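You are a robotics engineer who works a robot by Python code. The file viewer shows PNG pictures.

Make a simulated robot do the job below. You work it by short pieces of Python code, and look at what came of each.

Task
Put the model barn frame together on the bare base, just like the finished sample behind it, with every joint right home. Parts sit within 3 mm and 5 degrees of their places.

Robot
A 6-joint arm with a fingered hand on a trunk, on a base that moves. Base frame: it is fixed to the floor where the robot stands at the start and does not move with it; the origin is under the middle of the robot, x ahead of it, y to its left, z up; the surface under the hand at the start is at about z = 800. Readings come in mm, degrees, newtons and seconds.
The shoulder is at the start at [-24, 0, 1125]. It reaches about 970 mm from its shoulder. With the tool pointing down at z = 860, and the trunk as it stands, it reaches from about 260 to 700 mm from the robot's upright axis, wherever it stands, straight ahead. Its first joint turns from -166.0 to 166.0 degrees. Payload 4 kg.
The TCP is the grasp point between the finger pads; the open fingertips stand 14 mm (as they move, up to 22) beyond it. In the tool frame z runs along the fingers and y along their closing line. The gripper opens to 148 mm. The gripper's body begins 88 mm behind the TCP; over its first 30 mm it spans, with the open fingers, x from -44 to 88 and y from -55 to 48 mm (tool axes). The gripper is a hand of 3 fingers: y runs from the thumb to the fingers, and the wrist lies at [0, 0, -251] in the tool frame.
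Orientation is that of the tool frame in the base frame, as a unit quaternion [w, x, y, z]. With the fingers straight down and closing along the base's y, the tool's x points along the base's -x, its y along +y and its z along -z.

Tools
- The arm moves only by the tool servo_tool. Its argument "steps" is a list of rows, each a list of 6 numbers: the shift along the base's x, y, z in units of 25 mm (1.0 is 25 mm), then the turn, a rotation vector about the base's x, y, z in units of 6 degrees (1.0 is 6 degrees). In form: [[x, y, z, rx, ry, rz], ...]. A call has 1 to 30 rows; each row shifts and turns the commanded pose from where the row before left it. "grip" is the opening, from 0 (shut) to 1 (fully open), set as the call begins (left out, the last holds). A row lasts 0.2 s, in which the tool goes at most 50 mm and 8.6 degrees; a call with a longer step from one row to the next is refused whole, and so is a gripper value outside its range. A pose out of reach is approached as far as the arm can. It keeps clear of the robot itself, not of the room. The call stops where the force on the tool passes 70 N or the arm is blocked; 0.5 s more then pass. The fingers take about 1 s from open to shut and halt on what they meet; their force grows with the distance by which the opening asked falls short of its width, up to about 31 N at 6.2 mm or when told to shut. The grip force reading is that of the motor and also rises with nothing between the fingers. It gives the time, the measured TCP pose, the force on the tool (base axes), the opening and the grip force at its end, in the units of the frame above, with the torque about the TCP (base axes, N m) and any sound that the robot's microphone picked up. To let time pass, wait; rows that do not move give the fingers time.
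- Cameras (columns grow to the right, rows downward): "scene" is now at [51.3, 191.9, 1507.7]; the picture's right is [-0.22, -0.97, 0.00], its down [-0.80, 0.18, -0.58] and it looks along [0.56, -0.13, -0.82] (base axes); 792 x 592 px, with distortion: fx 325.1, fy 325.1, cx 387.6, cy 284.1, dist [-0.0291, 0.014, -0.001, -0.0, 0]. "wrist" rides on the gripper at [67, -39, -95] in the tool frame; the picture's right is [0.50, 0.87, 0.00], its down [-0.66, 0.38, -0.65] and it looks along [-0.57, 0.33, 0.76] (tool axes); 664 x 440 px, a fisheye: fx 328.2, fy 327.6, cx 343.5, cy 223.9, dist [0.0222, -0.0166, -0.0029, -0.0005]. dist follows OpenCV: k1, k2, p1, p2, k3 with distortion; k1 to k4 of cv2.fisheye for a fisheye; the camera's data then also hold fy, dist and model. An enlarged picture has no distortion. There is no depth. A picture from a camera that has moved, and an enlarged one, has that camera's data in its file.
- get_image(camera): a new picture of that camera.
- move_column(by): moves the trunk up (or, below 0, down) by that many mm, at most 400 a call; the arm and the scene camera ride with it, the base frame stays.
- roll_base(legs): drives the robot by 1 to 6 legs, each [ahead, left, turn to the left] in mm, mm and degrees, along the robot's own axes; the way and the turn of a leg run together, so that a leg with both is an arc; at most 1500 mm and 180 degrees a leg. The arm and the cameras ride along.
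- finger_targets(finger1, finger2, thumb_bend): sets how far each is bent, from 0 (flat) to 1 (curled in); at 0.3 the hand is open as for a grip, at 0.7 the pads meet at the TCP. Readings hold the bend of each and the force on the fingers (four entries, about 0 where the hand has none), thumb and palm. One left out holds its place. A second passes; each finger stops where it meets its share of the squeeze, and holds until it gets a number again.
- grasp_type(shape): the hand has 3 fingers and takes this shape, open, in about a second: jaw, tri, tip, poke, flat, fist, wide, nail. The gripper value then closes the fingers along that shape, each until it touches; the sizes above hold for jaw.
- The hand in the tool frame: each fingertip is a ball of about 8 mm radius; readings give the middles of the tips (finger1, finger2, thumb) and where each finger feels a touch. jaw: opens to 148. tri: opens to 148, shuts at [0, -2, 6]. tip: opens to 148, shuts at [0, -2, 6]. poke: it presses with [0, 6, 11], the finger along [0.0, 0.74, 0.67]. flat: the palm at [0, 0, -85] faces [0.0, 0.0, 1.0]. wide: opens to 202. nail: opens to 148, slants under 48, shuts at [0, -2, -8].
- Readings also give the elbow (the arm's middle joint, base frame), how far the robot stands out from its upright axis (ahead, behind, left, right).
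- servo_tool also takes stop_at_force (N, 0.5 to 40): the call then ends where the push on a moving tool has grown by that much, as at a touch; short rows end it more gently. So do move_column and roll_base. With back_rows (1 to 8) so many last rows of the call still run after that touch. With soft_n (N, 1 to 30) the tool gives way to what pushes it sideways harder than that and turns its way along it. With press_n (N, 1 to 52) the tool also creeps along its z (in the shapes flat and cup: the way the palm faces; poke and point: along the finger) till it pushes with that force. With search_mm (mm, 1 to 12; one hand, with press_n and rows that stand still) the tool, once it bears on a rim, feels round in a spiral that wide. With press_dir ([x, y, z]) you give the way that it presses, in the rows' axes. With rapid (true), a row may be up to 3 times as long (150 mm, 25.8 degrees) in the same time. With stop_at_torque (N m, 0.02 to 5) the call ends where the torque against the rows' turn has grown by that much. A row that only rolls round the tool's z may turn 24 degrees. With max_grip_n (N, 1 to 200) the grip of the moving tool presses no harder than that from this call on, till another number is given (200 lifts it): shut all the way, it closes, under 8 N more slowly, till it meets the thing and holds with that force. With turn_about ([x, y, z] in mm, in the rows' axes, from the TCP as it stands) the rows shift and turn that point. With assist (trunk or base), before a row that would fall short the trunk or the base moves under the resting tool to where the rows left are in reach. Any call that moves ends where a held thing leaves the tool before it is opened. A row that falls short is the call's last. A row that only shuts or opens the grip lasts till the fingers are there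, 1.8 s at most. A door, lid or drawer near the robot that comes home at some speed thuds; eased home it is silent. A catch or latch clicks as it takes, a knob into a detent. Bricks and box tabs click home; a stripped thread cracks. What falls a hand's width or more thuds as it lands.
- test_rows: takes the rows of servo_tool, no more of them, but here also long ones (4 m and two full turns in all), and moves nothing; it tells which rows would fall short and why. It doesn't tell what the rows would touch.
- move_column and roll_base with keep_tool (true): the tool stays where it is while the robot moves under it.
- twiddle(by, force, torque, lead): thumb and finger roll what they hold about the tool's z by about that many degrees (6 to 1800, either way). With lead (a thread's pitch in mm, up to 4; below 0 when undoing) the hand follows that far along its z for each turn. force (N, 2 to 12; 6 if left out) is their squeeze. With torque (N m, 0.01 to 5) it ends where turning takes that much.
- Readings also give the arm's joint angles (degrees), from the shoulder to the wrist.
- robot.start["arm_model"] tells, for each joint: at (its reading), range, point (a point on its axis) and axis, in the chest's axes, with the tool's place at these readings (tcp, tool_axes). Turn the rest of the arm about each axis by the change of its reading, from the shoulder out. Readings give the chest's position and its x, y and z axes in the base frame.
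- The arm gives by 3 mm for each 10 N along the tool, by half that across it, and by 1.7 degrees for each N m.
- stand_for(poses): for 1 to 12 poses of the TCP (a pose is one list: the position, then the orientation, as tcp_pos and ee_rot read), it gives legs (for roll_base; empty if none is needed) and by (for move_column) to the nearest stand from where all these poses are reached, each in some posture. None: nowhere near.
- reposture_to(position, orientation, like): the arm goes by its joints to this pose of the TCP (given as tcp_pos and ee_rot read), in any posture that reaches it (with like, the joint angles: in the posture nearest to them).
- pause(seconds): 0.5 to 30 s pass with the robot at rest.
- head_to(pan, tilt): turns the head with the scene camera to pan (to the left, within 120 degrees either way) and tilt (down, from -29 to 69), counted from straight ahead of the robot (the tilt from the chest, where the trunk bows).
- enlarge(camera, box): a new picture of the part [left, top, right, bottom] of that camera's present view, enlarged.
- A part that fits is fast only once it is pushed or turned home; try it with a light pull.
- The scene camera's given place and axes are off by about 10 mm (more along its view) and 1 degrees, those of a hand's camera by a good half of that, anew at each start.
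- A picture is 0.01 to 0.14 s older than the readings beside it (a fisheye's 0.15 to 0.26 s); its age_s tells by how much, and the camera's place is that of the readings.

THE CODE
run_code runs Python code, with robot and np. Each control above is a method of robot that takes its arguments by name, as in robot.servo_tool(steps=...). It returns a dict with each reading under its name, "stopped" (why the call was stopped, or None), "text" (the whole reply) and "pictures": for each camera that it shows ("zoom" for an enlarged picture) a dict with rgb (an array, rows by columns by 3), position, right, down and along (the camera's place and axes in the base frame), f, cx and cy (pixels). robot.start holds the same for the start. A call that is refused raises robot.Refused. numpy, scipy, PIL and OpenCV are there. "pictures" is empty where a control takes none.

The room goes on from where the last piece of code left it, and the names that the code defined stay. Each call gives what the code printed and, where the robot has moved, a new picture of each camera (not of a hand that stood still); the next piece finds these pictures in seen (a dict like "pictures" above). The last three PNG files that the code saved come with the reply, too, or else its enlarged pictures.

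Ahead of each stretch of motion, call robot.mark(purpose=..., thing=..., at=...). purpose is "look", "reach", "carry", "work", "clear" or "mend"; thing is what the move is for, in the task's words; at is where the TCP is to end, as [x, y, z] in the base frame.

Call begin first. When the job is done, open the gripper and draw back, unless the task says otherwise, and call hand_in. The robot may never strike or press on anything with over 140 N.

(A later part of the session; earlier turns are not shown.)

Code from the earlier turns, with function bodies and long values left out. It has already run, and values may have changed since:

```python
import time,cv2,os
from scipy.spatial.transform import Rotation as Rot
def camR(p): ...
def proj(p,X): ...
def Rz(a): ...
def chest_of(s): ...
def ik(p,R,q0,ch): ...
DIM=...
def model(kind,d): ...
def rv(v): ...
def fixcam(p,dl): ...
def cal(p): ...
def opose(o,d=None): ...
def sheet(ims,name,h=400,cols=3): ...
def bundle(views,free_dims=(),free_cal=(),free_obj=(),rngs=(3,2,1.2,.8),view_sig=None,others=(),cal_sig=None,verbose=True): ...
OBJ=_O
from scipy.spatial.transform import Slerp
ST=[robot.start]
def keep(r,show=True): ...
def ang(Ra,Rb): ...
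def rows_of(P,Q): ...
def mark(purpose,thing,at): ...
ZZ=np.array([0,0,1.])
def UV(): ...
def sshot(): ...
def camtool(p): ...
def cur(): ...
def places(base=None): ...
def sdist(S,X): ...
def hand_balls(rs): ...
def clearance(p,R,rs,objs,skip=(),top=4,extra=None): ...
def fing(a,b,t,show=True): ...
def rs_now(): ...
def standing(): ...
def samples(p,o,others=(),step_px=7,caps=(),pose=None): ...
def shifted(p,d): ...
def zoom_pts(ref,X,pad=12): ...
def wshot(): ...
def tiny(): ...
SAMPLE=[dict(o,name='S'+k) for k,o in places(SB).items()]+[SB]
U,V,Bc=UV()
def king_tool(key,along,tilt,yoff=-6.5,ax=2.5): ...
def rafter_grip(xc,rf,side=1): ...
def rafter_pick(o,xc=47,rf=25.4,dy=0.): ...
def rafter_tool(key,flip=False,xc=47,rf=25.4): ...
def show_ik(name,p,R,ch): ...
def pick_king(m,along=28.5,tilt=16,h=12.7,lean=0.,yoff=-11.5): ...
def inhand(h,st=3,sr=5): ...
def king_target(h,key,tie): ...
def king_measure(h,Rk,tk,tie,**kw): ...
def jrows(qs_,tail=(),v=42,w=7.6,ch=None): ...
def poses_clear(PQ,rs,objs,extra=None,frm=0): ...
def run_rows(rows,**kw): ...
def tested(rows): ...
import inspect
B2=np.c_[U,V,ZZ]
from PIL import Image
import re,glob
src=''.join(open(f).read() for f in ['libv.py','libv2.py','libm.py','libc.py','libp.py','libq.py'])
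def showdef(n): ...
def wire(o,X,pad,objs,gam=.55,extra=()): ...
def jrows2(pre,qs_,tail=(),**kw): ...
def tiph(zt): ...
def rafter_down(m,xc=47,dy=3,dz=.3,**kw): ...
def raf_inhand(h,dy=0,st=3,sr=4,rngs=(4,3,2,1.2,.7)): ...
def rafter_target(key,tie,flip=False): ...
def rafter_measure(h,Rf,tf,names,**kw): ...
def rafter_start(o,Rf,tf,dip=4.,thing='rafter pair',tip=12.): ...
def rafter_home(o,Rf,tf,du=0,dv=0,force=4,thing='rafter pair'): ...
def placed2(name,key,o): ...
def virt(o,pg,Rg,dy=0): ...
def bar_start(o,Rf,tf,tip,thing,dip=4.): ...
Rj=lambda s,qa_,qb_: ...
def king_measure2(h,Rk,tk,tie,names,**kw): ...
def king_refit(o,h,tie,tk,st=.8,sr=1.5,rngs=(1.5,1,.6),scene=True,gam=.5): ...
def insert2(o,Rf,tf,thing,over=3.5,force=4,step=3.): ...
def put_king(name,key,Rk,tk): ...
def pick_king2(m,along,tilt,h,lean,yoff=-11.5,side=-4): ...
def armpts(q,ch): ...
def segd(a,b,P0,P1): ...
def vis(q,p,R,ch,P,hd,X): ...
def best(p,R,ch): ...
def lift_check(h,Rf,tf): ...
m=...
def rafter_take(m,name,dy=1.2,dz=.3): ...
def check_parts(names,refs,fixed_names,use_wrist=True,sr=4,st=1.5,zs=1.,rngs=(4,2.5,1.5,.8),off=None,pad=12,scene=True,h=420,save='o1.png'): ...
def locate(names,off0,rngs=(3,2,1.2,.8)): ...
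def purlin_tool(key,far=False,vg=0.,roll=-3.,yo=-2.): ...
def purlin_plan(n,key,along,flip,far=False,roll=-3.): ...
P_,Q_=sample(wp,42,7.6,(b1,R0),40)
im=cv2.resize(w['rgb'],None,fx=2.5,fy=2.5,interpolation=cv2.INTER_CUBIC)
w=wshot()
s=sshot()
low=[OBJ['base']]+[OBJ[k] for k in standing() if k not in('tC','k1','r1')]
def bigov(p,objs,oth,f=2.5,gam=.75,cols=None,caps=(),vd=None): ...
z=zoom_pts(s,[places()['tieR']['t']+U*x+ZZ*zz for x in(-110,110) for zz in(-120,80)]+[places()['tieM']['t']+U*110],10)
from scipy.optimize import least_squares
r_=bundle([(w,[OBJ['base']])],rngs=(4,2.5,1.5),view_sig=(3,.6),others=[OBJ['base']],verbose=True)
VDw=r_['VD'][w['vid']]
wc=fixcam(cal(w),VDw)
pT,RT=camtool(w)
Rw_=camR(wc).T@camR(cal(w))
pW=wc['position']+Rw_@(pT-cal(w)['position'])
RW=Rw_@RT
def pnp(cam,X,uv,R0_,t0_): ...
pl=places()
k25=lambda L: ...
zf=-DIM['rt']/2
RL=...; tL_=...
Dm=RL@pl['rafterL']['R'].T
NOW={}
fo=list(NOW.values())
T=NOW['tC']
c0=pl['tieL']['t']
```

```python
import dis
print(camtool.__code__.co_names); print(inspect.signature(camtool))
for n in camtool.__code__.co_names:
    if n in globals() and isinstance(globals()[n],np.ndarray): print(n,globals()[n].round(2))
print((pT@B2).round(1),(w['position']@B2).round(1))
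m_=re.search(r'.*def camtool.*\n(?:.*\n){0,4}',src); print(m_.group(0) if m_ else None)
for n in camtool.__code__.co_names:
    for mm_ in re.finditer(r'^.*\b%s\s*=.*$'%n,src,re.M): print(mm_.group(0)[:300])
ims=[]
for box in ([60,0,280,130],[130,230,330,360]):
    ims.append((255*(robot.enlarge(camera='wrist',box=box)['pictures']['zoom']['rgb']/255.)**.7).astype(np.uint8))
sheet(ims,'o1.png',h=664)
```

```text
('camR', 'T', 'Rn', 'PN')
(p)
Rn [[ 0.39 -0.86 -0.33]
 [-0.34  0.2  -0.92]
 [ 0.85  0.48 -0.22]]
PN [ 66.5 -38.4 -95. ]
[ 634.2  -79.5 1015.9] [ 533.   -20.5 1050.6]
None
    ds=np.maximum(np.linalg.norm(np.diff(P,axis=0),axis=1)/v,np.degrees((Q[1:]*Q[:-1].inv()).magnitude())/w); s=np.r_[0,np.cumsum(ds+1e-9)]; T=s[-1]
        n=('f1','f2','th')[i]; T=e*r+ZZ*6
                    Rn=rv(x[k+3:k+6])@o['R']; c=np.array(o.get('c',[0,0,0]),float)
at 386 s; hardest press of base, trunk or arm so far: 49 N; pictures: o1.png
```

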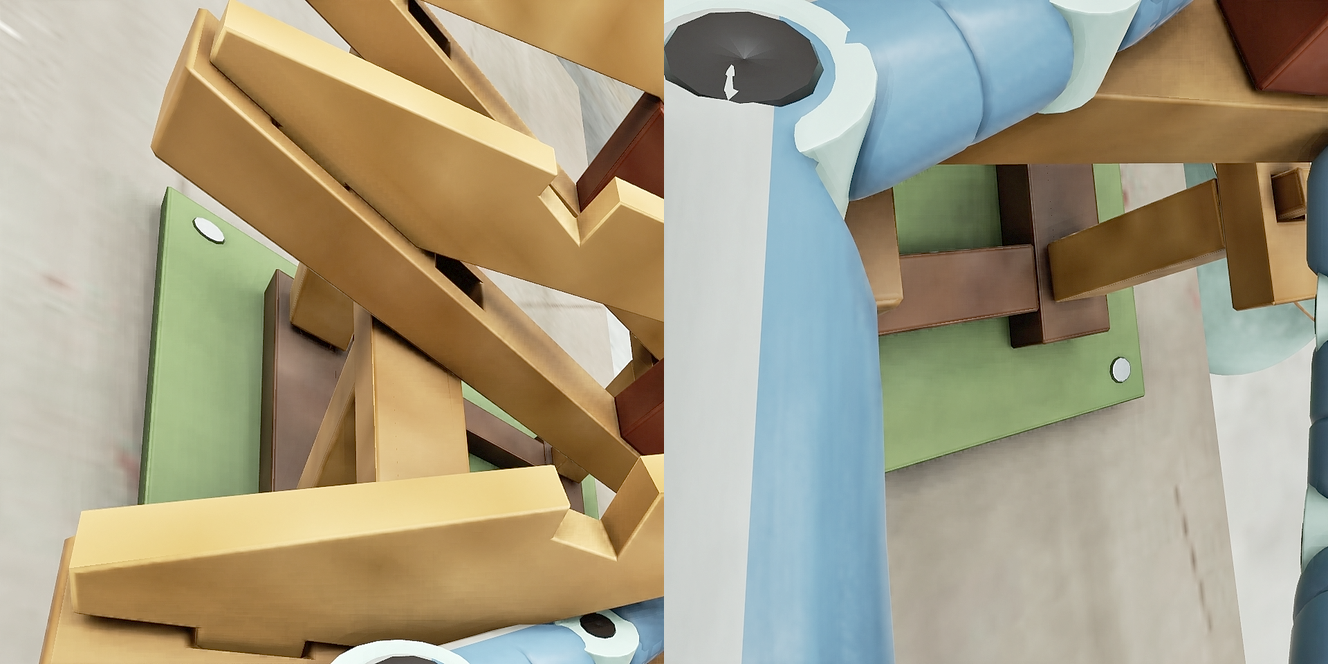

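```python
Rtrue=m['R']@m['Rt'].T
for cand in (camR(m['w'])@Rtrue,(camR(m['w'])@Rtrue).T):
    Rn=cand
    if ang(camtool(m['w'])[1],Rtrue)<.01: break
print(Rn.round(3),ang(camtool(m['w'])[1],Rtrue)); RN_SAVE=Rn.copy()
pT,RT=camtool(w); pW=wc['position']+Rw_@(pT-cal(w)['position']); RW=Rw_@RT; print('tool in model frame',(pW@B2).round(1),(pW-pT).round(1))
print(clearance(pW,RW,rs_now(),fo,top=4))
def zbox(ref,box):
    z=robot.enlarge(camera=ref['cam'],box=box)['pictures']['zoom']; z['cam']=ref['cam']; z['vid']=ref['vid']; z['caps']=ref.get('caps',()); return z
z1=zbox(w,[60,0,280,130]); z2=zbox(w,[130,230,330,360]); print(z1['position'].round(1),w['position'].round(1),z1['along'].round(3),w['along'].round(3))
c1=fixcam(cal(z1),VDw); c2z=fixcam(cal(z2),VDw)
# middle rafter and tie from the first close-up
RM,tM=pnp(c1,[(102,6.55,zf),(102,0,zf),(102,6.55,-zf),(60.35,34.8,zf),(60.35,34.8,-zf),(60.35,28.9,zf),(49.6,28.9,zf),(49.6,42.1,zf),(49.6,42.1,-zf)],
   [(218,26),(210,56),(229,0),(556,172),(554,149),(539,195),(578,245),(618,207),(617,177)],pl['rafterM']['R'],pl['rafterM']['t'])
Dm=RM@pl['rafterM']['R'].T
for n,key in (('r3','rafterM'),('k3','kingM'),('tB','tieM')):
    q=pl[key]; NOW[n]=dict(name=n,kind=q['kind'],key=key,R=Dm@q['R'],t=tM+Dm@(q['t']-pl['rafterM']['t'])); NOW[n]['prior']=(NOW[n]['R'].copy(),NOW[n]['t'].copy(),4,np.full(3,5.)); NOW[n]['c']=[0,0,0]
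fm=[NOW[n] for n in('r3','k3','tB')]; s=sshot(); zs=zoom_pts(s,[pl['tieR']['t']+U*x+ZZ*zz for x in(-110,130) for zz in(-120,80)]+[pl['tieM']['t']+U*130],10)
bundle([(w,fm+[OBJ['base']]),(z1,fm+[OBJ['base']])],free_obj=fm,rngs=(4,2.5,1.5,.8),view_sig=(3,.6),VD0=r_['VD'],others=fo+fm+[OBJ['base']])
for q in fm: print(q['name'],((q['t']-pl[q['key']]['t'])@B2).round(1),(np.degrees(Rot.from_matrix(q['R']@pl[q['key']]['R'].T).as_rotvec())@B2).round(1))
sheet([bigov(z1,fm,fo+fm,f=1,vd=VDw),bigov(zs,fm,fo+fm,f=1)],'o1.png',h=664)
```

```text
[[ 0.5   0.87  0.  ]
 [-0.66  0.38 -0.65]
 [-0.57  0.33  0.76]] 3.2249798011484886e-15
tool in model frame [427.1 -45.3 993.2] [-2.1  1.1  0.6]
[('tC', (-6.3, 'thm')), ('r1', (-3.4, 'thm')), ('k1', (-1.0, 'f1tip')), ('table', (161.9, 'thm'))]
[ 516.4  133.7 1050.6] [ 516.4  133.7 1050.6] [-0.77 -0.42 -0.48] [-0.77 -0.42 -0.48]
  rms px 2.08 shift [ 11.5 -11.   14.8] turn [ 4.6 -2.2 -7.2]
fit: [('w306', 'r3', 29, 0.08), ('w306', 'k3', 37, 0.18), ('w306', 'tB', 52, 0.16), ('w306', 'base', 229, 0.25), ('w306', 'r3', 102, 0.09), ('w306', 'k3', 9, 0.23), ('w306', 'tB', 122, 0.09), ('w306', 'base', 215, 0.12)]
r3 [ 11.1 -15.8  12.7] [ 5.2 -3.6 -3.3]
k3 [ 11.7 -13.5  12.9] [ 6.8 -3.6 -7.3]
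tB [ 12.6 -10.9  14. ] [ 5.5 -2.9 -5.8]
at 386 s; hardest press of base, trunk or arm so far: 49 N; pictures: o1.png
```

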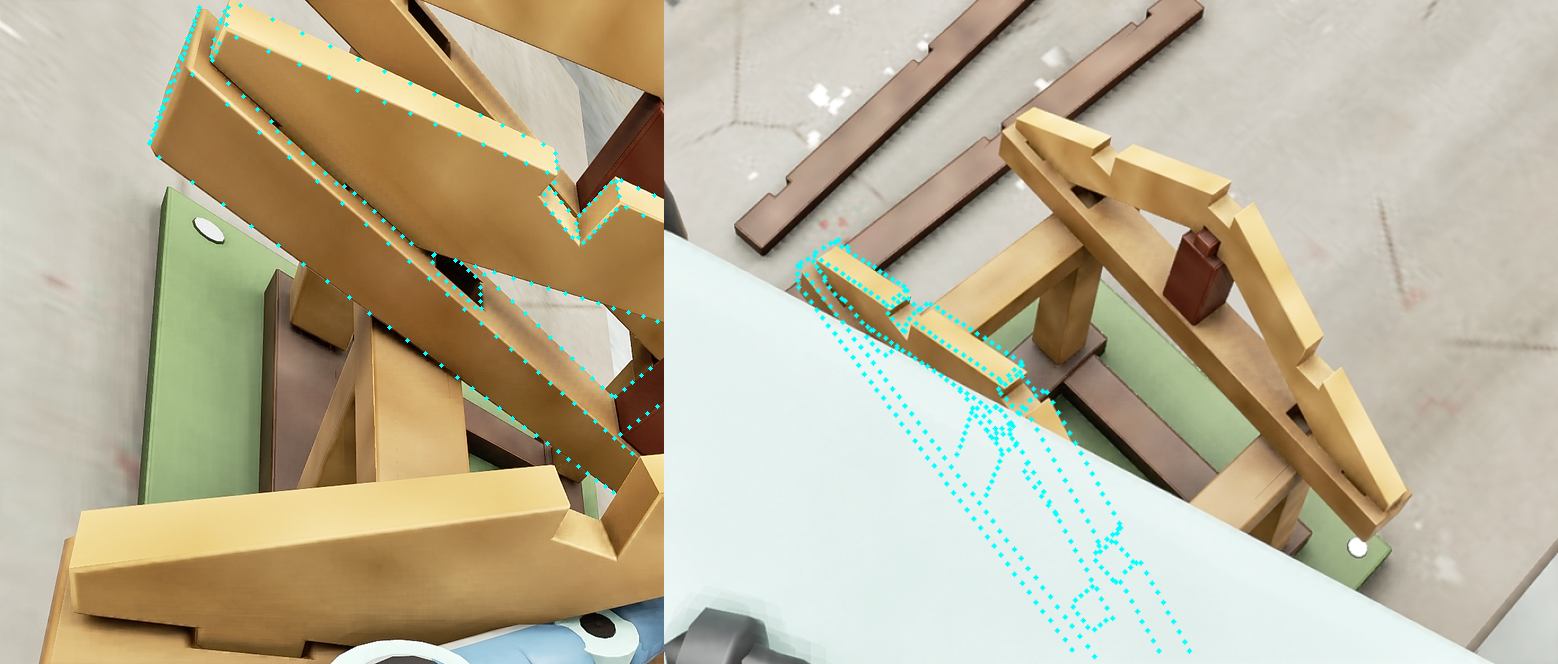

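```python
def mort(q,x): return q['t']+q['R']@[x,0,-DIM['th']/2]
def mk(n,key,R,t,st=4,sr=5):
    q=pl[key]; NOW[n]=dict(name=n,kind=q['kind'],key=key,R=R,t=t,prior=(R.copy(),t.copy(),st,np.full(3,float(sr))),c=[0,0,0]); return NOW[n]
def rot_to(a,b):
    a=a/np.linalg.norm(a); b=b/np.linalg.norm(b); ax=np.cross(a,b); return rv(np.degrees(np.arcsin(np.linalg.norm(ax)))*ax/max(1e-9,np.linalg.norm(ax)))
aM,aL=mort(NOW['tB'],60.2),mort(NOW['tC'],60.2); print((aL-aM)@B2,np.linalg.norm(aL-aM))
D=rot_to(V,aL-aM); mk('l1','plateF',D@pl['plateF']['R'],aM-D@ZZ*6.83)
mk('l2','plateN',pl['plateN']['R'],pl['plateN']['t']+U*9-V*6)
for n,key,top in (('pB','postNL',U*9-V*6),('pE','postNM',U*9-V*6),('pF','postNR',U*9-V*6),('pC','postFR',U*8-V*16),('pD','postFM',U*12-V*17)):
    mk(n,key,rot_to(ZZ,ZZ*86+top)@pl[key]['R'],pl[key]['t'].copy()+(ZZ*5 if n=='pD' else 0),st=3)
rs_=bundle([(zs,[OBJ['base']])],rngs=(3,2,1.2),view_sig=(3,.3),others=[OBJ['base']]+fm); VDs=rs_['VD'][s['vid']]; cs=fixcam(cal(zs),VDs); print(VDs.round(2),zs['rgb'].shape)
k_=zs['rgb'].shape[0]/664; zz=lambda L:[((a-664)*k_,b*k_) for a,b in L]
RR,tR_=pnp(cs,[(102,6.55,zf),(102,6.55,-zf),(60.35,34.8,zf),(60.35,34.8,-zf),(49.6,42.1,zf),(49.6,42.1,-zf),(5.4,72.08,zf),(5.4,72.08,-zf),(-5.4,72.08,zf),(-5.4,72.08,-zf),(-49.6,42.1,zf),(-49.6,42.1,-zf),(-60.35,34.8,zf),(-60.35,34.8,-zf),(-102,6.55,zf),(-102,6.55,-zf)],
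   zz([(1016,121),(1033,108),(1094,149),(1111,136),(1117,157),(1134,144),(1213,195),(1230,181),(1235,216),(1252,202),(1305,347),(1322,333),(1322,382),(1338,369),(1394,503),(1408,490)]),pl['rafterR']['R'],pl['rafterR']['t'])
Dm=RR@pl['rafterR']['R'].T
for n,key in (('r2','rafterR'),('k2','kingR'),('tA','tieR')): mk(n,key,Dm@pl[key]['R'],tR_+Dm@(pl[key]['t']-pl['rafterR']['t']))
allo=list(NOW.values())+[OBJ['base']]; rest=[NOW[n] for n in('l1','l2','pB','pF','pC','pD','r2','k2','tA','r3','k3','tB')]
VD0={w['vid']:VDw,s['vid']:VDs}
scene_ok=[NOW[n] for n in('r2','k2','tA','pC','pF','l1','l2')]+[OBJ['base']]
Jn=armpts(np.array(ST[0]['joint angles']),chest_of(ST[0])); armcaps=[(Jn[1],Jn[3],75.),(Jn[3],Jn[4],75.)]; zs['caps']=list(zs['caps'])+armcaps
r2_=bundle([(w,rest+[OBJ['base']]),(z1,rest+[OBJ['base']]),(z2,rest+[OBJ['base']]),(zs,rest+[OBJ['base']])],free_obj=rest,rngs=(5,3.5,2,1.2),view_sig=(3,.6),VD0=VD0,others=allo,verbose=False)
def report(names):
    for n in names: q=NOW[n]; print(q['key'],((q['t']-pl[q['key']]['t'])@B2).round(1),(np.degrees(Rot.from_matrix(q['R']@pl[q['key']]['R'].T).as_rotvec())@B2).round(1))
report([q['name'] for q in rest]); cols=[(255,255,0),(0,255,255),(255,0,255),(0,0,255),(255,0,0),(0,255,0)]
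sheet([bigov(z1,rest,allo,f=1,vd=r2_['VD'][w['vid']],cols=cols),bigov(z2,rest,allo,f=1,vd=r2_['VD'][w['vid']],cols=cols,caps=w['caps'])],'o1.png',h=664)
Image.fromarray(bigov(zs,rest,allo,f=1.4,vd=r2_['VD'][s['vid']],cols=cols,caps=zs['caps'])).save('o2.png')
```

```text
[  4.43 103.4   12.53] 104.24909677681052
fit: [('s308', 'base', 164, 0.2)]
[ 0.61 -0.45  1.4   0.05  0.01 -0.02] (588, 792, 3)
  rms px 1.26 shift [  6.9 -14.3   3.6] turn [ 6.2  0.7 -4.5]
plateF [ 10.3 -16.   13.5] [ 6.   5.8 -1.6]
plateN [ 9.6 -6.1  2.2] [ 1.   4.6 -2. ]
postNL [ 7.4 -0.4 12.6] [ 3.6 10.6  2.8]
postNR [-0.6 -2.1  1.7] [ 2.4  5.7 -1.5]
postFR [ 0.8 -0.5  3.9] [ 9.6  4.2 -1.4]
postFM [ 3.2 -0.7  4.6] [ 10.3   5.9 -12.9]
rafterR [  8.1 -14.    4.5] [ 6.3  0.4 -4.6]
kingR [  8.2 -14.    4.7] [ 5.6  0.5 -4.6]
tieR [  8.3 -12.7   4.2] [ 5.1  0.4 -4.5]
rafterM [ 10.5 -16.   12.3] [ 5.2 -3.8 -3.2]
kingM [ 11.7 -12.8  13.3] [ 5.8 -3.  -7.5]
tieM [ 12.  -11.2  13.6] [ 5.5 -3.1 -5.7]
at 386 s; hardest press of base, trunk or arm so far: 49 N; pictures: o1.png, o2.png
```

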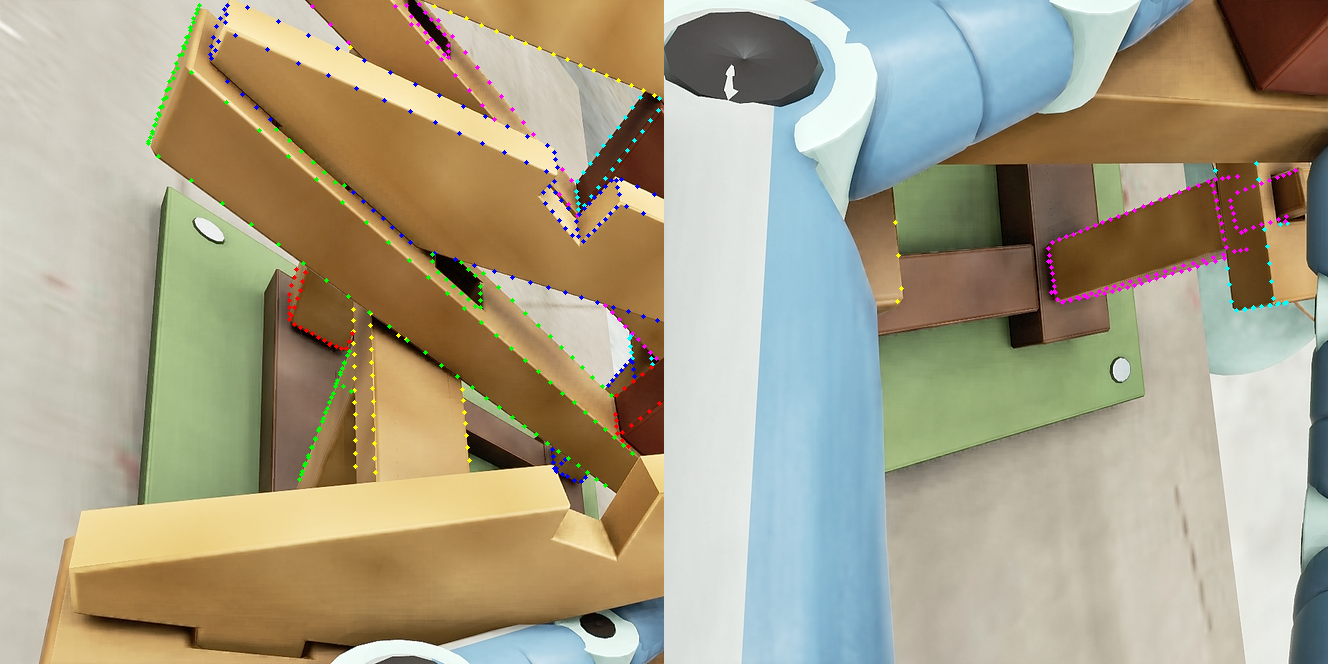

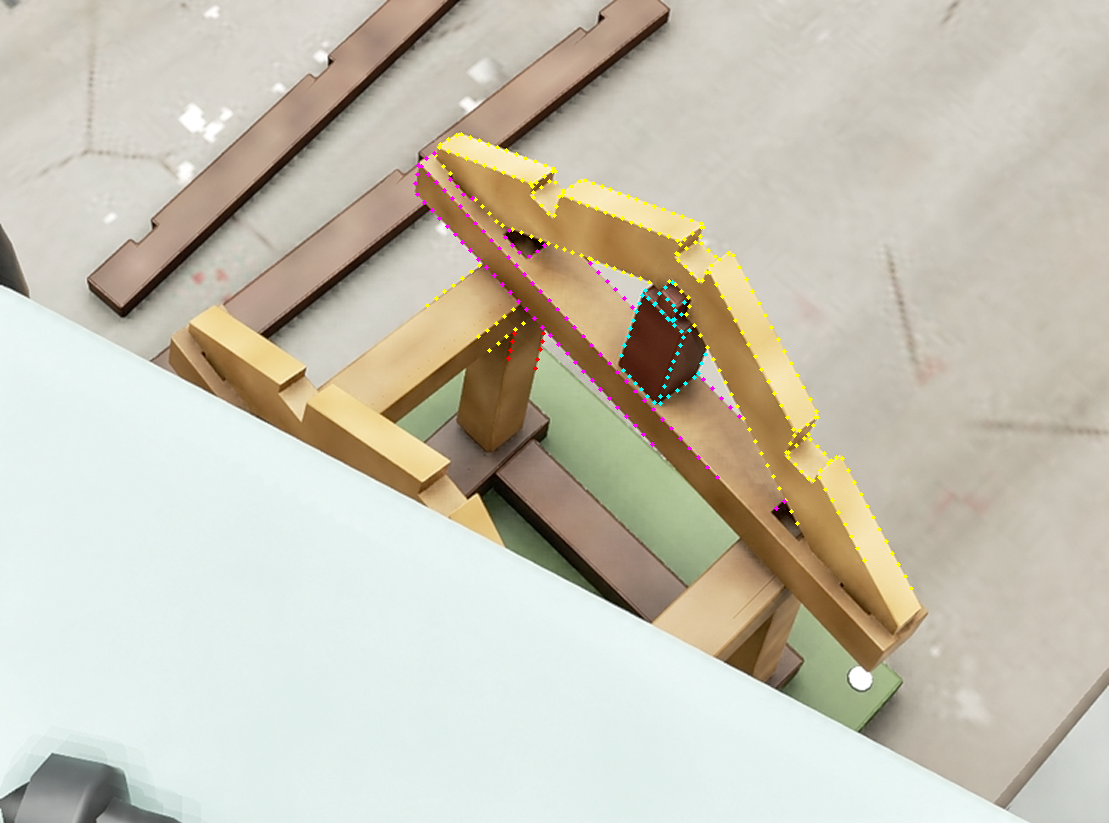

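```python
SB=[q for q in SAMPLE if q['name']=='Sbase'][0]; Rs0,ts0=opose(SB); print((ts0@B2).round(1),(Rs0.T@B2).round(2))
zS=zbox(s,[0,300,264,500]); cS=fixcam(cal(zS),VDs); print(zS['rgb'].shape)
d=DIM; z3=d['bh']+d['sh']+d['pL']+d['lh']+d['th']; zp=z3+d['r_nf']-d['ud']+d['uw']; zc=z3+d['r_ny']-d['ud']+d['uw']; L_=d['uL']/2; t_=d['ut']/2; pt=d['pitch']
X=[(-55-t_,L_,zp),(-55+t_,L_,zp),(-t_,L_,zc),(t_,L_,zc),(55-t_,L_,zp),(55+t_,L_,zp),(-102,pt+4.7,z3+6.55),(-102,pt-4.7,z3+6.55),(-102,4.7,z3+6.55),(-102,-pt+4.7,z3+6.55),(102,pt+4.7,z3+6.55),(-100,-150,d['bh']),(-100,150,d['bh'])]
uv=[(45,265),(57,251),(73,153),(86,138),(203,97),(215,83),(78,374),(98,378),(227,427),(386,482),(336,64),(596,521),(217,391)]
Rs1,ts1=pnp(cS,X,uv,Rs0,ts0); print((Rs1.T@B2).round(2))
print('base corners z',[round(float((ts1+Rs1@[x,y,0])[2]-d['zt']),1) for x,y in((-100,-150),(100,-150),(100,150),(-100,150))])
def moved_sample(Rs1,ts1):
    D=Rs1@Rs0.T; return [dict(name=q['name'],kind=q['kind'],R=D@opose(q)[0],t=ts1+D@(opose(q)[1]-ts0)) for q in SAMPLE]
S1=moved_sample(Rs1,ts1); print(clearance(pW,RW,rs_now(),S1,top=4))
for i in (4,5,6):
    print(i,min((round(float(sdist(model(q['kind'],DIM)[1],((Jn[i]-q['t'])@q['R'])[None])[0]),1),q['name']) for q in S1))
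Image.fromarray(bigov(zS,S1,S1,f=1.5,vd=VDs,cols=cols)).save('o1.png')
T=NOW['r1']; nm,C,rad=hand_balls(rs_now()); Xh=(C@RW.T+pW-T['t'])@T['R']
for n_,x,r in zip(nm,Xh,rad):
    if n_[:2] in('th','f1','f2') and n_[2:] in('tip','d','m'): print(n_,x.round(0),end='; ')
```

```text
[646.8 241.  800.8] [[ 0.38 -0.93  0.  ]
 [ 0.93  0.38  0.  ]
 [ 0.    0.    1.  ]]
(588, 792, 3)
  rms px 2.03 shift [ 89.6 -33.8   4.7] turn [-0.7  0.3  9.6]
[[ 0.53 -0.85  0.01]
 [ 0.85  0.53 -0.01]
 [ 0.    0.01  1.  ]]
base corners z [5.2, 7.1, 4.1, 2.2]
[('SpurlinC', (-13.8, 'wrist')), ('SpurlinN', (5.7, 'wrist')), ('SrafterR', (7.0, 'wrist')), ('SkingR', (16.5, 'wrist'))]
4 (271.6, 'SpurlinC')
5 (51.9, 'SpurlinC')
6 (98.6, 'SpurlinC')
f1tip [ -9.  39. -17.]; f1d [ -7.  43. -22.]; f1d [ -5.  47. -28.]; f1d [ -3.  51. -33.]; f1m [ -3.  51. -33.]; f1m [  0.  53. -40.]; f1m [  4.  56. -48.]; f1m [  8.  59. -55.]; f1m [ 11.  62. -62.]; f2tip [-17.  -9. -22.]; f2d [-16. -12. -28.]; f2d [-15. -15. -34.]; f2d [-14. -18. -40.]; f2m [-14. -18. -40.]; f2m [-12. -20. -48.]; f2m [ -9. -22. -56.]; f2m [ -6. -25. -64.]; f2m [ -3. -27. -71.]; thtip [29.  5.  9.]; thd [37.  5.  4.]; thd [44.  4.  0.]; thd [51.  3. -4.]; thm [51.  3. -4.]; thm [57.  3. -9.]; thm [ 64.   2. -13.]; thm [ 70.   2. -18.]; thm [ 76.   1. -23.];
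at 386 s; hardest press of base, trunk or arm so far: 49 N; pictures: o1.png
```

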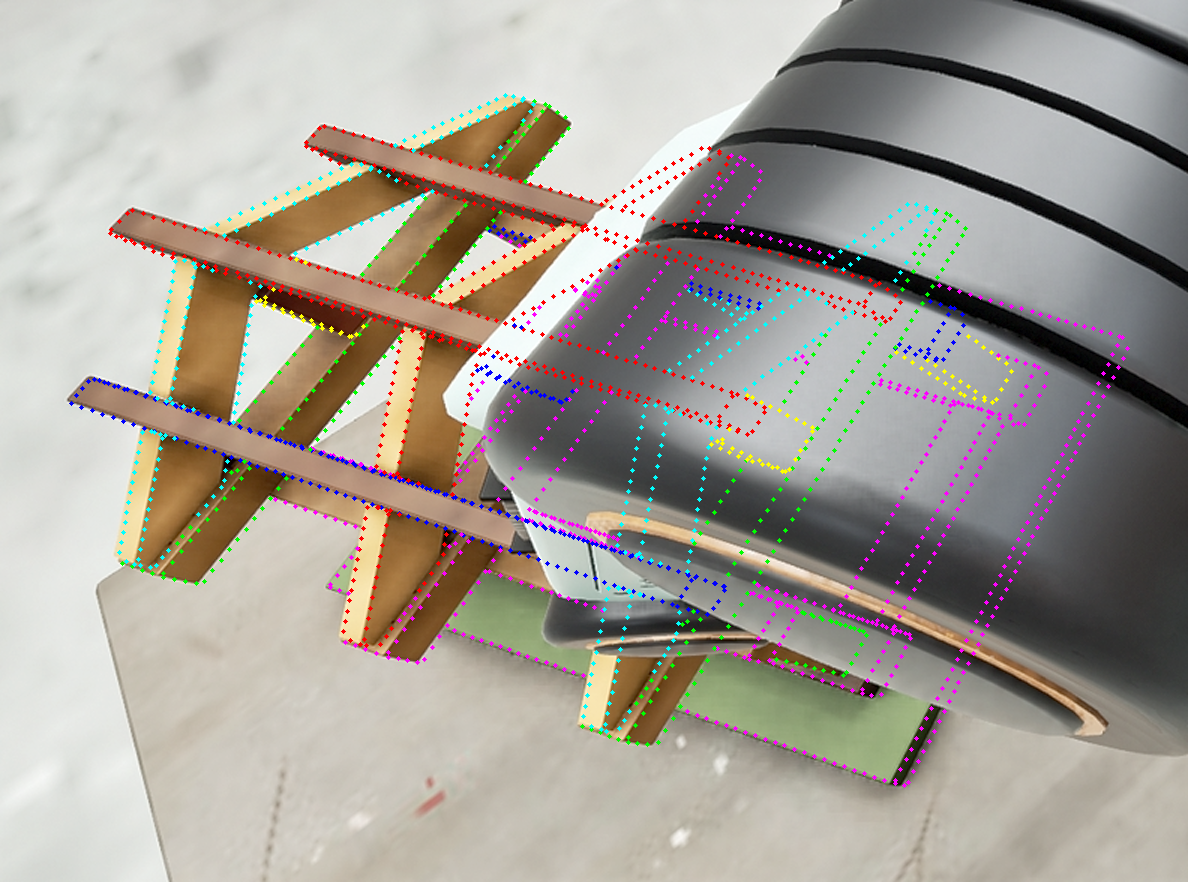

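```python
def say(rows): t=robot.test_rows(steps=rows)['text']; print(t.split('\ntime_s')[0][:900]); return t.startswith('every')
say([[0,0,.8,0,0,0]]*4)
CP=pW+RW@np.array([.6,-50,-21.5]); print('thumb contact',(CP@B2).round())
def about(d,rot,c,n=1):
    """rows that shift the point c (model frame ~ base frame) by d and turn the tool about it"""
    p,R=cur(); P=[p]; Q=[R]
    for i in range(1,n+1):
        D=rv(np.array(rot,float)*i/n); P.append(c+np.array(d)*i/n+D@(p-c)); Q.append(D@R)
    return rows_of(np.array(P),Rot.from_matrix(Q))
rows=about(V*15-ZZ*22,ZZ*7,CP-(pW-pT),5); say(rows)
for f1,f2 in ((28,28),(50,50),(60,55)):
    print(f1,f2,clearance(pW,RW,[f1,f2,37],list(NOW.values()),skip=('th',),top=3))
    D=rv(ZZ*7); Dt=rv(-U*6); piv=pl['postFR']['t']; trs=[dict(q,R=Dt@q['R'],t=piv+Dt@(q['t']-piv)) for q in fo]
    print('    after',clearance(CP+V*15-ZZ*22+D@(pW-CP),D@RW,[f1,f2,37],trs+[NOW['l2'],OBJ['pB']],skip=('th',),top=3), clearance(CP+V*15-ZZ*22+D@(pW-CP),D@RW,[f1,f2,37],S1,top=1))
tiny()
```

```text
would fall short: row 3, 4 (row 3: joint 5 at its end (1 is at the shoulder); short by 9.0 mm and 0.0 degrees; no clear posture reaches the last pose from here; it does with the base 100.0 mm ahead and 0.0 to the left; it does with the tool turned by [6.0, -5.0, 13.0] degrees about the base axes; with assist the robot looks for a place from which the rows are in reach)
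fingertips at the last pose, as now bent (base frame): [[417.0, 67.0, 1097.0], [399.0, 83.0, 1056.0], [446.0, 64.0, 1055.0]]
thumb contact [478. -51. 974.]
every row is in reach
fingertips at the last pose, as now bent (base frame): [[415.0, 74.0, 995.0], [396.0, 88.0, 954.0], [444.0, 75.0, 953.0]]
28 28 [('k1', (-1.1, 'f1tip')), ('tC', (2.3, 'f2tip')), ('r1', (4.4, 'f1tip'))]
    after [('k1', (-7.7, 'f1d')), ('tC', (-5.8, 'f2tip')), ('r1', (-4.8, 'f1tip'))] [('SpurlinN', (-8.1, 'wrist'))]
50 50 [('r1', (7.7, 'f1tip')), ('k1', (10.6, 'f1tip')), ('tC', (11.9, 'f2tip'))]
    after [('r1', (-5.8, 'f1tip')), ('tC', (2.9, 'f2tip')), ('k1', (6.5, 'f1tip'))] [('SpurlinN', (-8.1, 'wrist'))]
60 55 [('r1', (10.1, 'f1tip')), ('tC', (14.9, 'f2tip')), ('k1', (18.3, 'f1tip'))]
    after [('r1', (-1.9, 'f1tip')), ('tC', (5.6, 'f2tip')), ('k1', (15.4, 'f1tip'))] [('SpurlinN', (-8.1, 'wrist'))]
at 386 s; hardest press of base, trunk or arm so far: 49 N; pictures: scene, wrist, o1.png
```

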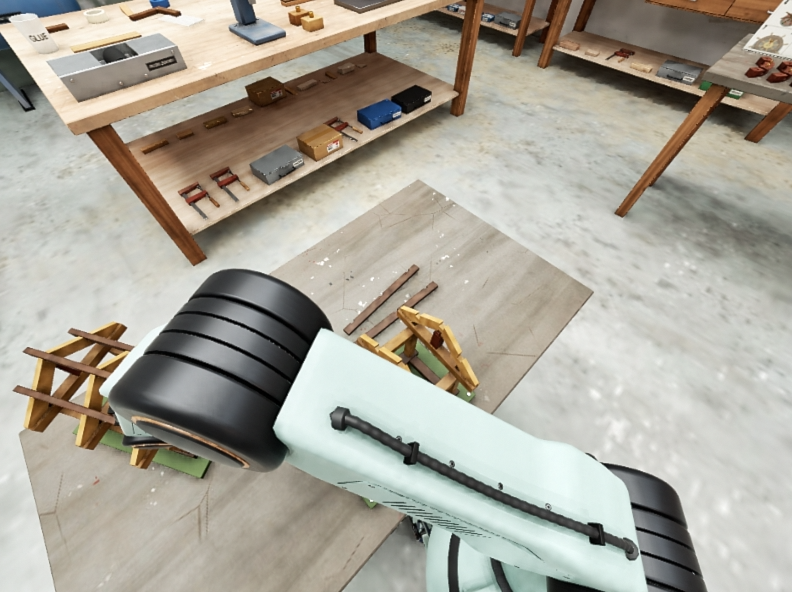

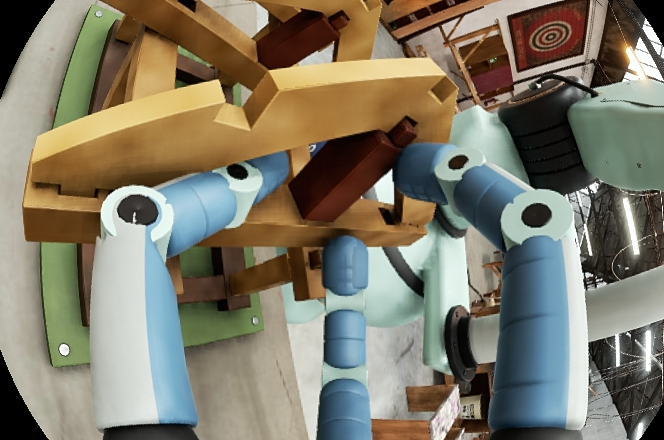

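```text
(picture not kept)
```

```python
p,R=cur(); say(rows_of(np.array([p,(p+P_[9])/2,P_[9]]),Rot.from_matrix([R,Slerp([0,1],Rot.from_matrix([R,Q_[9].as_matrix()]))(.5).as_matrix(),Q_[9].as_matrix()])))
def wrist_pts(q,ch,r=42,hl=55):
    J=armpts(q,ch); a=np.cross(J[5]-J[4],J[6]-J[5]); a/=np.linalg.norm(a); e1=np.cross(a,ZZ); e1/=np.linalg.norm(e1); e2=np.cross(a,e1); th=np.linspace(0,2*np.pi,24,endpoint=False)
    ring=np.outer(np.cos(th),e1)+np.outer(np.sin(th),e2)
    return np.concatenate([J[5]+a*s_+ring*r_ for s_ in np.linspace(-hl,hl,12) for r_ in ((r,) if abs(s_)<hl else (r,r*.66,r*.33))])
def pts_clear(X,objs): return min((round(float(sdist(model(q['kind'],DIM)[1],(X-opose(q)[1])@opose(q)[0]).min()),1),q['name']) for q in objs)
S1=moved_sample(Rz(9.6)@Rs0,np.r_[ts1[:2],ts0[2]]); ch=chest_of(ST[0]); q_now=np.array(ST[0]['joint angles']); off=pW-pT
print('now',pts_clear(wrist_pts(q_now,ch),S1))
Dt=rv(-U*6); piv=pl['postFR']['t']; trs=[dict(q,R=Dt@q['R'],t=piv+Dt@(q['t']-piv)) for q in fo]; print('contact moves',((piv+Dt@(CP-piv)-CP)@B2).round(1))
for du in (0,-8):
  for yaw in (0,3,6):
    for pit in (0,-3):
        D=rv(ZZ*yaw)@rv(U*pit); pn_=CP+U*du+V*15-ZZ*21+D@(pW-CP); q=ik(pn_-off,D@R,q_now,ch)[0]
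        print(du,yaw,pit,pts_clear(wrist_pts(q,ch),S1),clearance(pn_-U*du,D@RW,[75,55,37],trs+[NOW['l2'],OBJ['pB']],skip=('th',),top=2))
tiny()
```

```text
every row is in reach
fingertips at the last pose, as now bent (base frame): [[397.0, 67.0, 1096.0], [385.0, 89.0, 1056.0], [434.0, 78.0, 1063.0]]
now (-3.5, 'SpurlinC')
contact moves [  0.   14.2 -20.8]
0 0 0 (-4.1, 'SpurlinC') [('r1', (14.7, 'f1tip')), ('tC', (16.5, 'f2tip'))]
0 0 -3 (-3.3, 'SpurlinC') [('tC', (16.1, 'f2tip')), ('r1', (17.0, 'f1tip'))]
0 3 0 (3.6, 'SpurlinC') [('tC', (11.8, 'f2tip')), ('r1', (13.6, 'f1tip'))]
0 3 -3 (1.8, 'SrafterR') [('tC', (11.5, 'f2tip')), ('r1', (15.4, 'f1tip'))]
0 6 0 (12.1, 'SpurlinN') [('tC', (7.1, 'f2tip')), ('r1', (12.8, 'f1tip'))]
0 6 -3 (5.1, 'SpurlinN') [('tC', (6.8, 'f2tip')), ('r1', (14.2, 'f1tip'))]
-8 0 0 (-0.9, 'SpurlinC') [('r1', (14.7, 'f1tip')), ('tC', (16.5, 'f2tip'))]
-8 0 -3 (0.3, 'SrafterR') [('tC', (16.1, 'f2tip')), ('r1', (17.0, 'f1tip'))]
-8 3 0 (10.7, 'SpurlinC') [('tC', (11.8, 'f2tip')), ('r1', (13.6, 'f1tip'))]
-8 3 -3 (4.9, 'SpurlinN') [('tC', (11.5, 'f2tip')), ('r1', (15.4, 'f1tip'))]
-8 6 0 (15.0, 'SpurlinN') [('tC', (7.1, 'f2tip')), ('r1', (12.8, 'f1tip'))]
-8 6 -3 (6.7, 'SpurlinN') [('tC', (6.8, 'f2tip')), ('r1', (14.2, 'f1tip'))]
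at 386 s; hardest press of base, trunk or arm so far: 49 N; pictures: scene, wrist, o1.png
```

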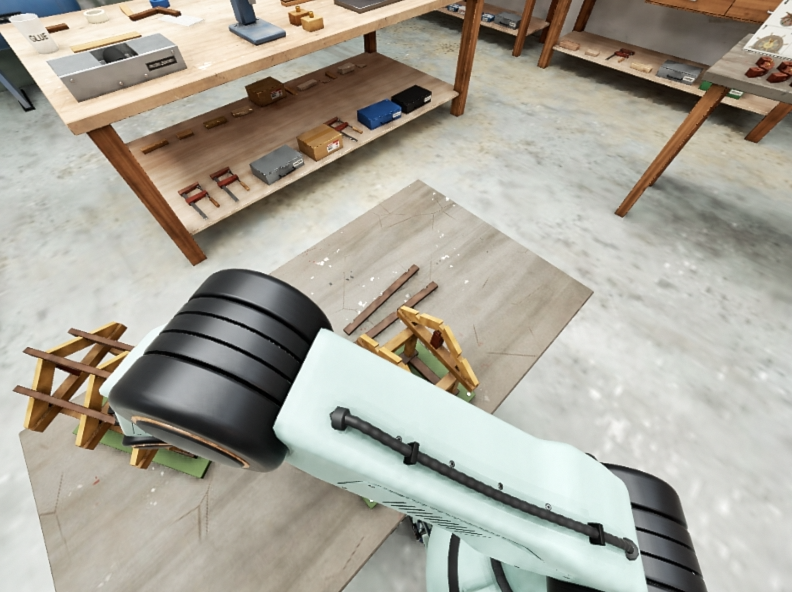

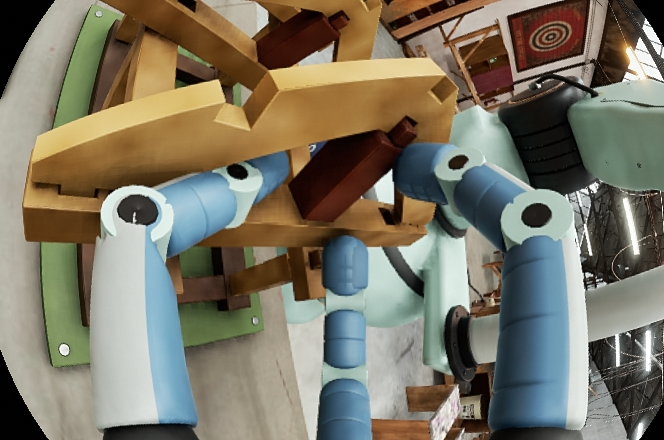

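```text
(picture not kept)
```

```python
p,R=cur(); Pl=[p,(p+P_[9])/2]+[P_[i] for i in range(9,-1,-1)]; Ql=[R,Slerp([0,1],Rot.from_matrix([R,Q_[9].as_matrix()]))(.5).as_matrix()]+[Q_[i].as_matrix() for i in range(9,-1,-1)]
say(rows_of(np.array(Pl),Rot.from_matrix(Ql)))
Pl=[p,(p+P_[9])/2]+[P_[i] for i in range(9,20)]; Ql=Ql[:2]+[Q_[i].as_matrix() for i in range(9,20)]
say(rows_of(np.array(Pl),Rot.from_matrix(Ql)))
print((s['position']@B2).round()); tiny()
```

```text
would fall short: row 8, 9 (row 8: the arm would meet the robot's body; short by 10.0 mm and 7.0 degrees; another posture of the arm reaches the last pose; with assist the robot looks for a place from which the rows are in reach)
fingertips at the last pose, as now bent (base frame): [[355.0, 97.0, 1005.0], [319.0, 88.0, 977.0], [361.0, 106.0, 956.0]]
every row is in reach
fingertips at the last pose, as now bent (base frame): [[500.0, 5.0, 1069.0], [537.0, 18.0, 1044.0], [539.0, -27.0, 1066.0]]
[ 277.  -17. 1508.]
at 386 s; hardest press of base, trunk or arm so far: 49 N; pictures: scene, wrist, o1.png
```

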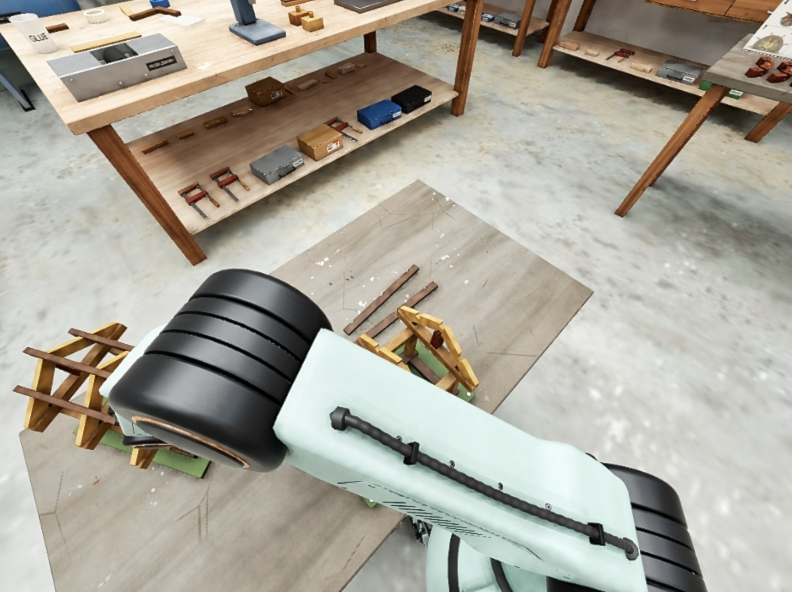

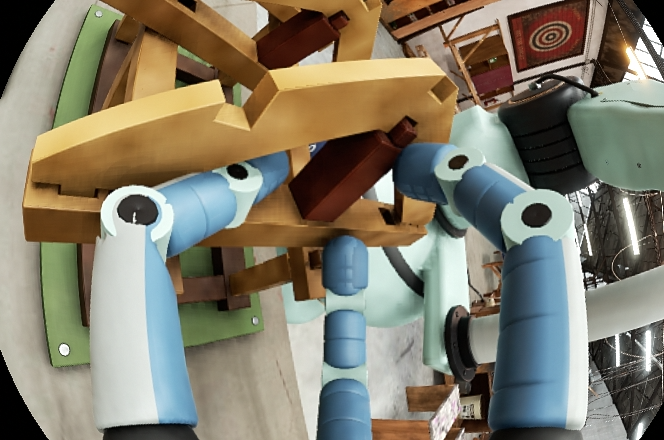

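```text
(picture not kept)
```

```python
CPt=np.array([.6,-50,-21.5]); OFFM=[pW-pT]
def track_fit(show=('tC','r1','l1','tB'),groupL=None,pic=True,rngs=(4,2.5,1.5,.8),st=4,sr=4,names=('r1','k1','tC','l1','tB','r3','k3','l2')):
    w=shifted(wshot(),OFFM[0]); allo=list(NOW.values())+[OBJ['base']]
    r=bundle([(w,[OBJ['base']])],rngs=(4,2.5,1.5),view_sig=(3,.6),others=allo,verbose=False); z1=zbox(w,[40,0,300,170]); z1['position']=w['position'].copy()
    fo_=[NOW[n] for n in names]
    for q in fo_: q['prior']=(q['R'].copy(),q['t'].copy(),st,np.full(3,float(sr)))
    r=bundle([(w,fo_+[OBJ['base']]),(z1,fo_+[OBJ['base']])],free_obj=fo_,rngs=rngs,view_sig=(3,.6),VD0=r['VD'],others=allo,verbose=False)
    vd=r['VD'][w['vid']]; wc=fixcam(cal(w),vd); Rw=camR(wc).T@camR(cal(w)); p,R=camtool(w); pw=wc['position']+Rw@(p-cal(w)['position']); OFFM[0]=OFFM[0]+pw-p; TW[0]=(pw,Rw@R)
    report(show); c0=pl['tieL']['t']; print('tie L mortises',[((mort(NOW['tC'],x)-(c0+U*x-ZZ*DIM['th']/2))@B2).round(1) for x in(60.2,-60.2)])
    if pic: Image.fromarray(bigov(w,fo_,allo,f=2,vd=vd,cols=cols,caps=w['caps'])).save('o1.png')
    return w,vd
TW=[(pW,RW)]
def step(d,rot,n=1,force=10,c=None):
    p,R=cur(); c=p+R@CPt if c is None else c; rows=about(B2@np.array(d,float),B2@np.array(rot,float),c,n)+[[0.]*6]*2
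    if not robot.test_rows(steps=rows)['text'].startswith('every'): print('NOT IN REACH'); return
    mark('mend','left truss',p+B2@np.array(d,float)); r=keep(robot.servo_tool(steps=rows,stop_at_force=force),False)
    print('F(u,v,z)',(np.array(r['force'])@B2).round(1),'ff',r['finger forces'],r['stopped'] and r['stopped'][:40],[l for l in r['text'].split('\n') if 'leant' in l or 'heard' in l],r['touch']); return r
def turn_parts(names,deg,piv,axis=None):
    D=rv((U if axis is None else axis)*deg)
    for n in names: NOW[n]['R']=D@NOW[n]['R']; NOW[n]['t']=piv+D@(NOW[n]['t']-piv)
mark('mend','left truss',cur()[0]); fing(.37,.45,None); print((np.array(ST[0]['force'])@B2).round(1))
step((0,3.5,-5.2),(0,0,1.5)); turn_parts(['r1','k1','tC','l1','tB','r3','k3'],-1.5,piv); track_fit()
```

```text
F [-2.9, 5.7, 1.8] {'bend': [0.41, 0.46, 0.59], 'finger forces': [0.0, 0.1, 0.1, 0.1, 7.6, 0.0], 'fingertips': [[53.0, 32.5, 7.7], [-46.3, 27.5, 5.9], [-0.3, -26.8, 6.0]], 'touch': [None, None, [0.7, -51.6, -24.1]]}
[-1.1  6.3  1.8]
F(u,v,z) [-0.1  3.3  0.3] ff [0.0, 0.1, 0.0, 0.1, 3.3, 0.1] None [] [None, None, [6.3, -51.0, -22.4]]
tieL [ 16.8 -16.3  31.9] [18.7  6.5 -1.3]
rafterL [ 17.3 -18.8  30.6] [23.1  3.9 -4.1]
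plateF [ 9.6 -9.4  9. ] [ 2.2  6.  -0.8]
tieM [11.4 -2.5 16.4] [ 7.7  0.1 -4.4]
tie L mortises [array([ 15.5, -13.7,  25.4]), array([ 16.3, -13.3,  39.3])]
at 389 s; hardest press of base, trunk or arm so far: 49 N; pictures: scene, wrist, o1.png
```

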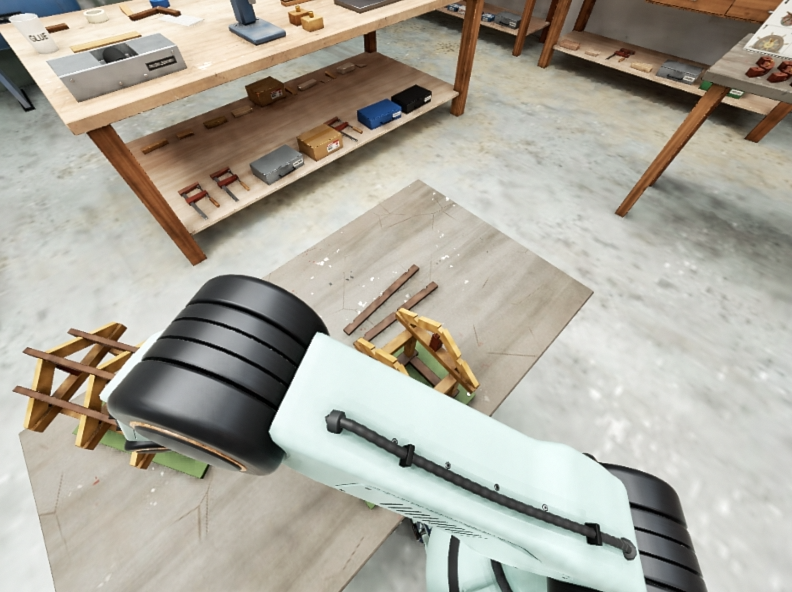

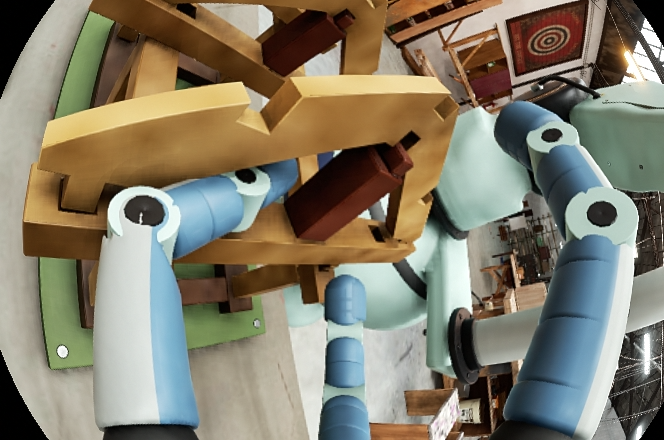

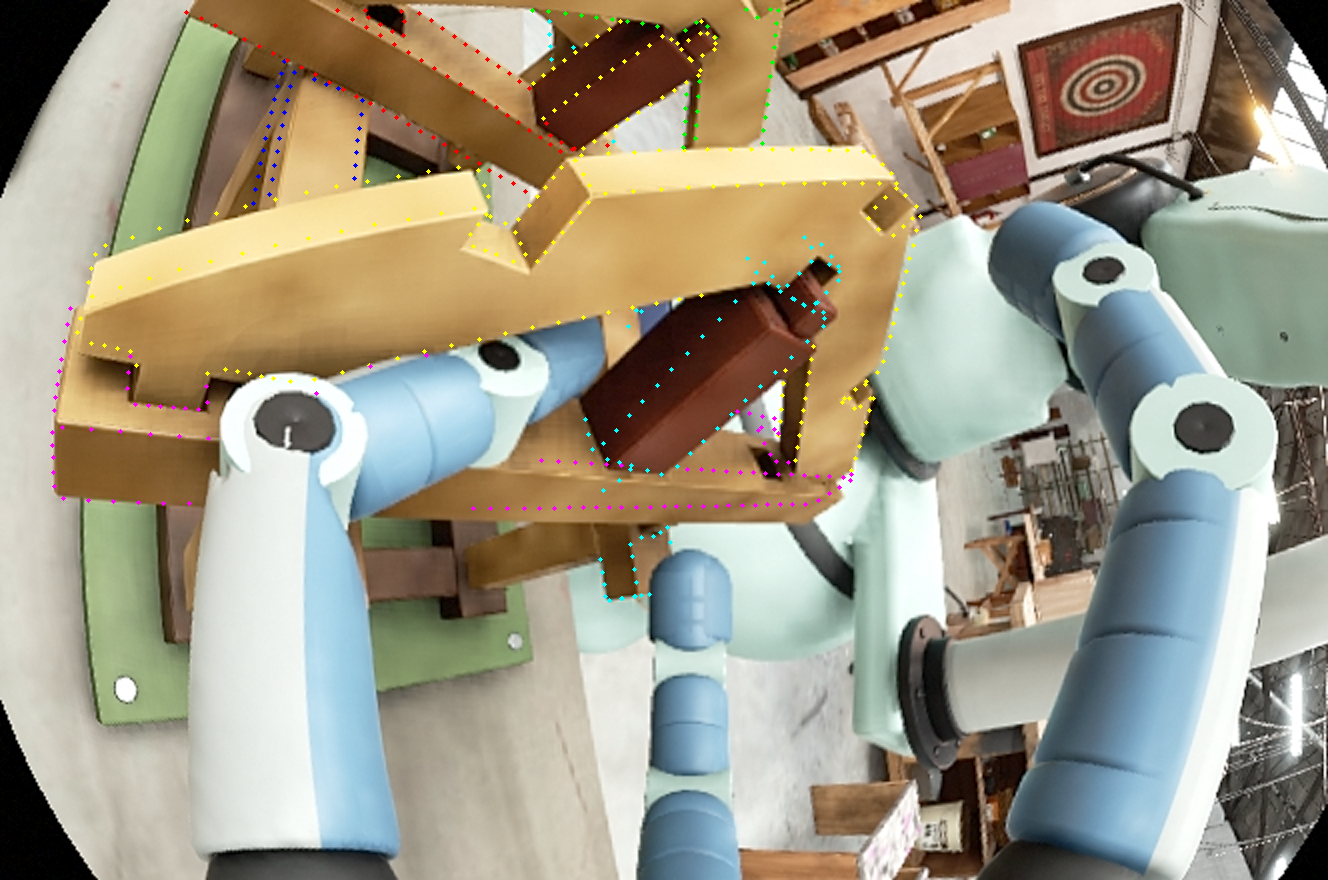

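```python
def wview():
    w=shifted(wshot(),OFFM[0]); r=bundle([(w,[OBJ['base']])],rngs=(3,2,1.2),view_sig=(3,.6),others=list(NOW.values())+[OBJ['base']],verbose=False); vd=r['VD'][w['vid']]; return w,vd,fixcam(cal(w),vd)
w,vd,wc=wview(); k2_=lambda L:[((a/2)-.5,(b/2)-.5) for a,b in L]
def setp(n,X,uv,cam):
    key=NOW[n]['key']; print(key,end=''); R_,t_=pnp(cam,X,uv,pl[key]['R'],pl[key]['t']); NOW[n].update(R=R_,t=t_)
RPTS=[(102,6.55,zf),(102,0,zf),(60.35,34.8,zf),(60.35,28.9,zf),(49.6,28.9,zf),(49.6,42.1,zf),(5.4,72.08,zf),(5.4,63.9,zf),(-5.4,63.9,zf),(-5.4,72.08,zf),(4.39,53,zf),(-4.39,53,zf),(60.35,34.8,-zf),(49.6,42.1,-zf),(5.4,72.08,-zf),(102,6.55,-zf)]
setp('r1',RPTS,k2_([(85,315),(83,355),(487,212),(462,248),(530,272),(587,197),(893,182),(863,211),(886,235),(919,204),(819,256),(838,272),(472,171),(571,157),(862,147),(95,265)]),wc)
hw,hh_=DIM['tw']/2,DIM['th']/2
TPTS=[(103.5,hw,hh_),(103.5,hw,-hh_),(103.5,-hw,hh_),(-103.5,hw,hh_),(-103.5,hw,-hh_),(8.7,8.7,hh_),(-8.7,8.7,hh_),(8.7,-8.7,hh_)]
setp('tC',TPTS,k2_([(58,425),(57,496),(76,310),(843,495),(812,522),(612,467),(660,473),(581,402)]),wc)
def carry_with(n,ref):
    D=NOW[ref]['R']@pl[NOW[ref]['key']]['R'].T; key=NOW[n]['key']; NOW[n].update(R=D@pl[key]['R'],t=NOW[ref]['t']+D@(pl[key]['t']-pl[NOW[ref]['key']]['t']))
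carry_with('k1','tC')
z1=zbox(w,[60,0,280,130]); z1['position']=w['position'].copy(); z2=zbox(w,[130,230,330,360]); z2['position']=w['position'].copy()
s=sshot(); zs=zbox(s,[335,290,500,414]); print(zs['rgb'].shape)
sheet([(255*(z1['rgb']/255.)**.7).astype(np.uint8),(255*(z2['rgb']/255.)**.7).astype(np.uint8)],'o1.png',h=664); Image.fromarray(zs['rgb']).save('o2.png')
```

```text
rafterL  rms px 0.93 shift [ 16.2 -20.7  30.5] turn [23.   5.1 -3.5]
tieL  rms px 1.54 shift [ 15.6 -15.4  29.3] turn [21.   6.1 -2.9]
(588, 792, 3)
at 391 s; hardest press of base, trunk or arm so far: 49 N; pictures: o1.png, o2.png
```

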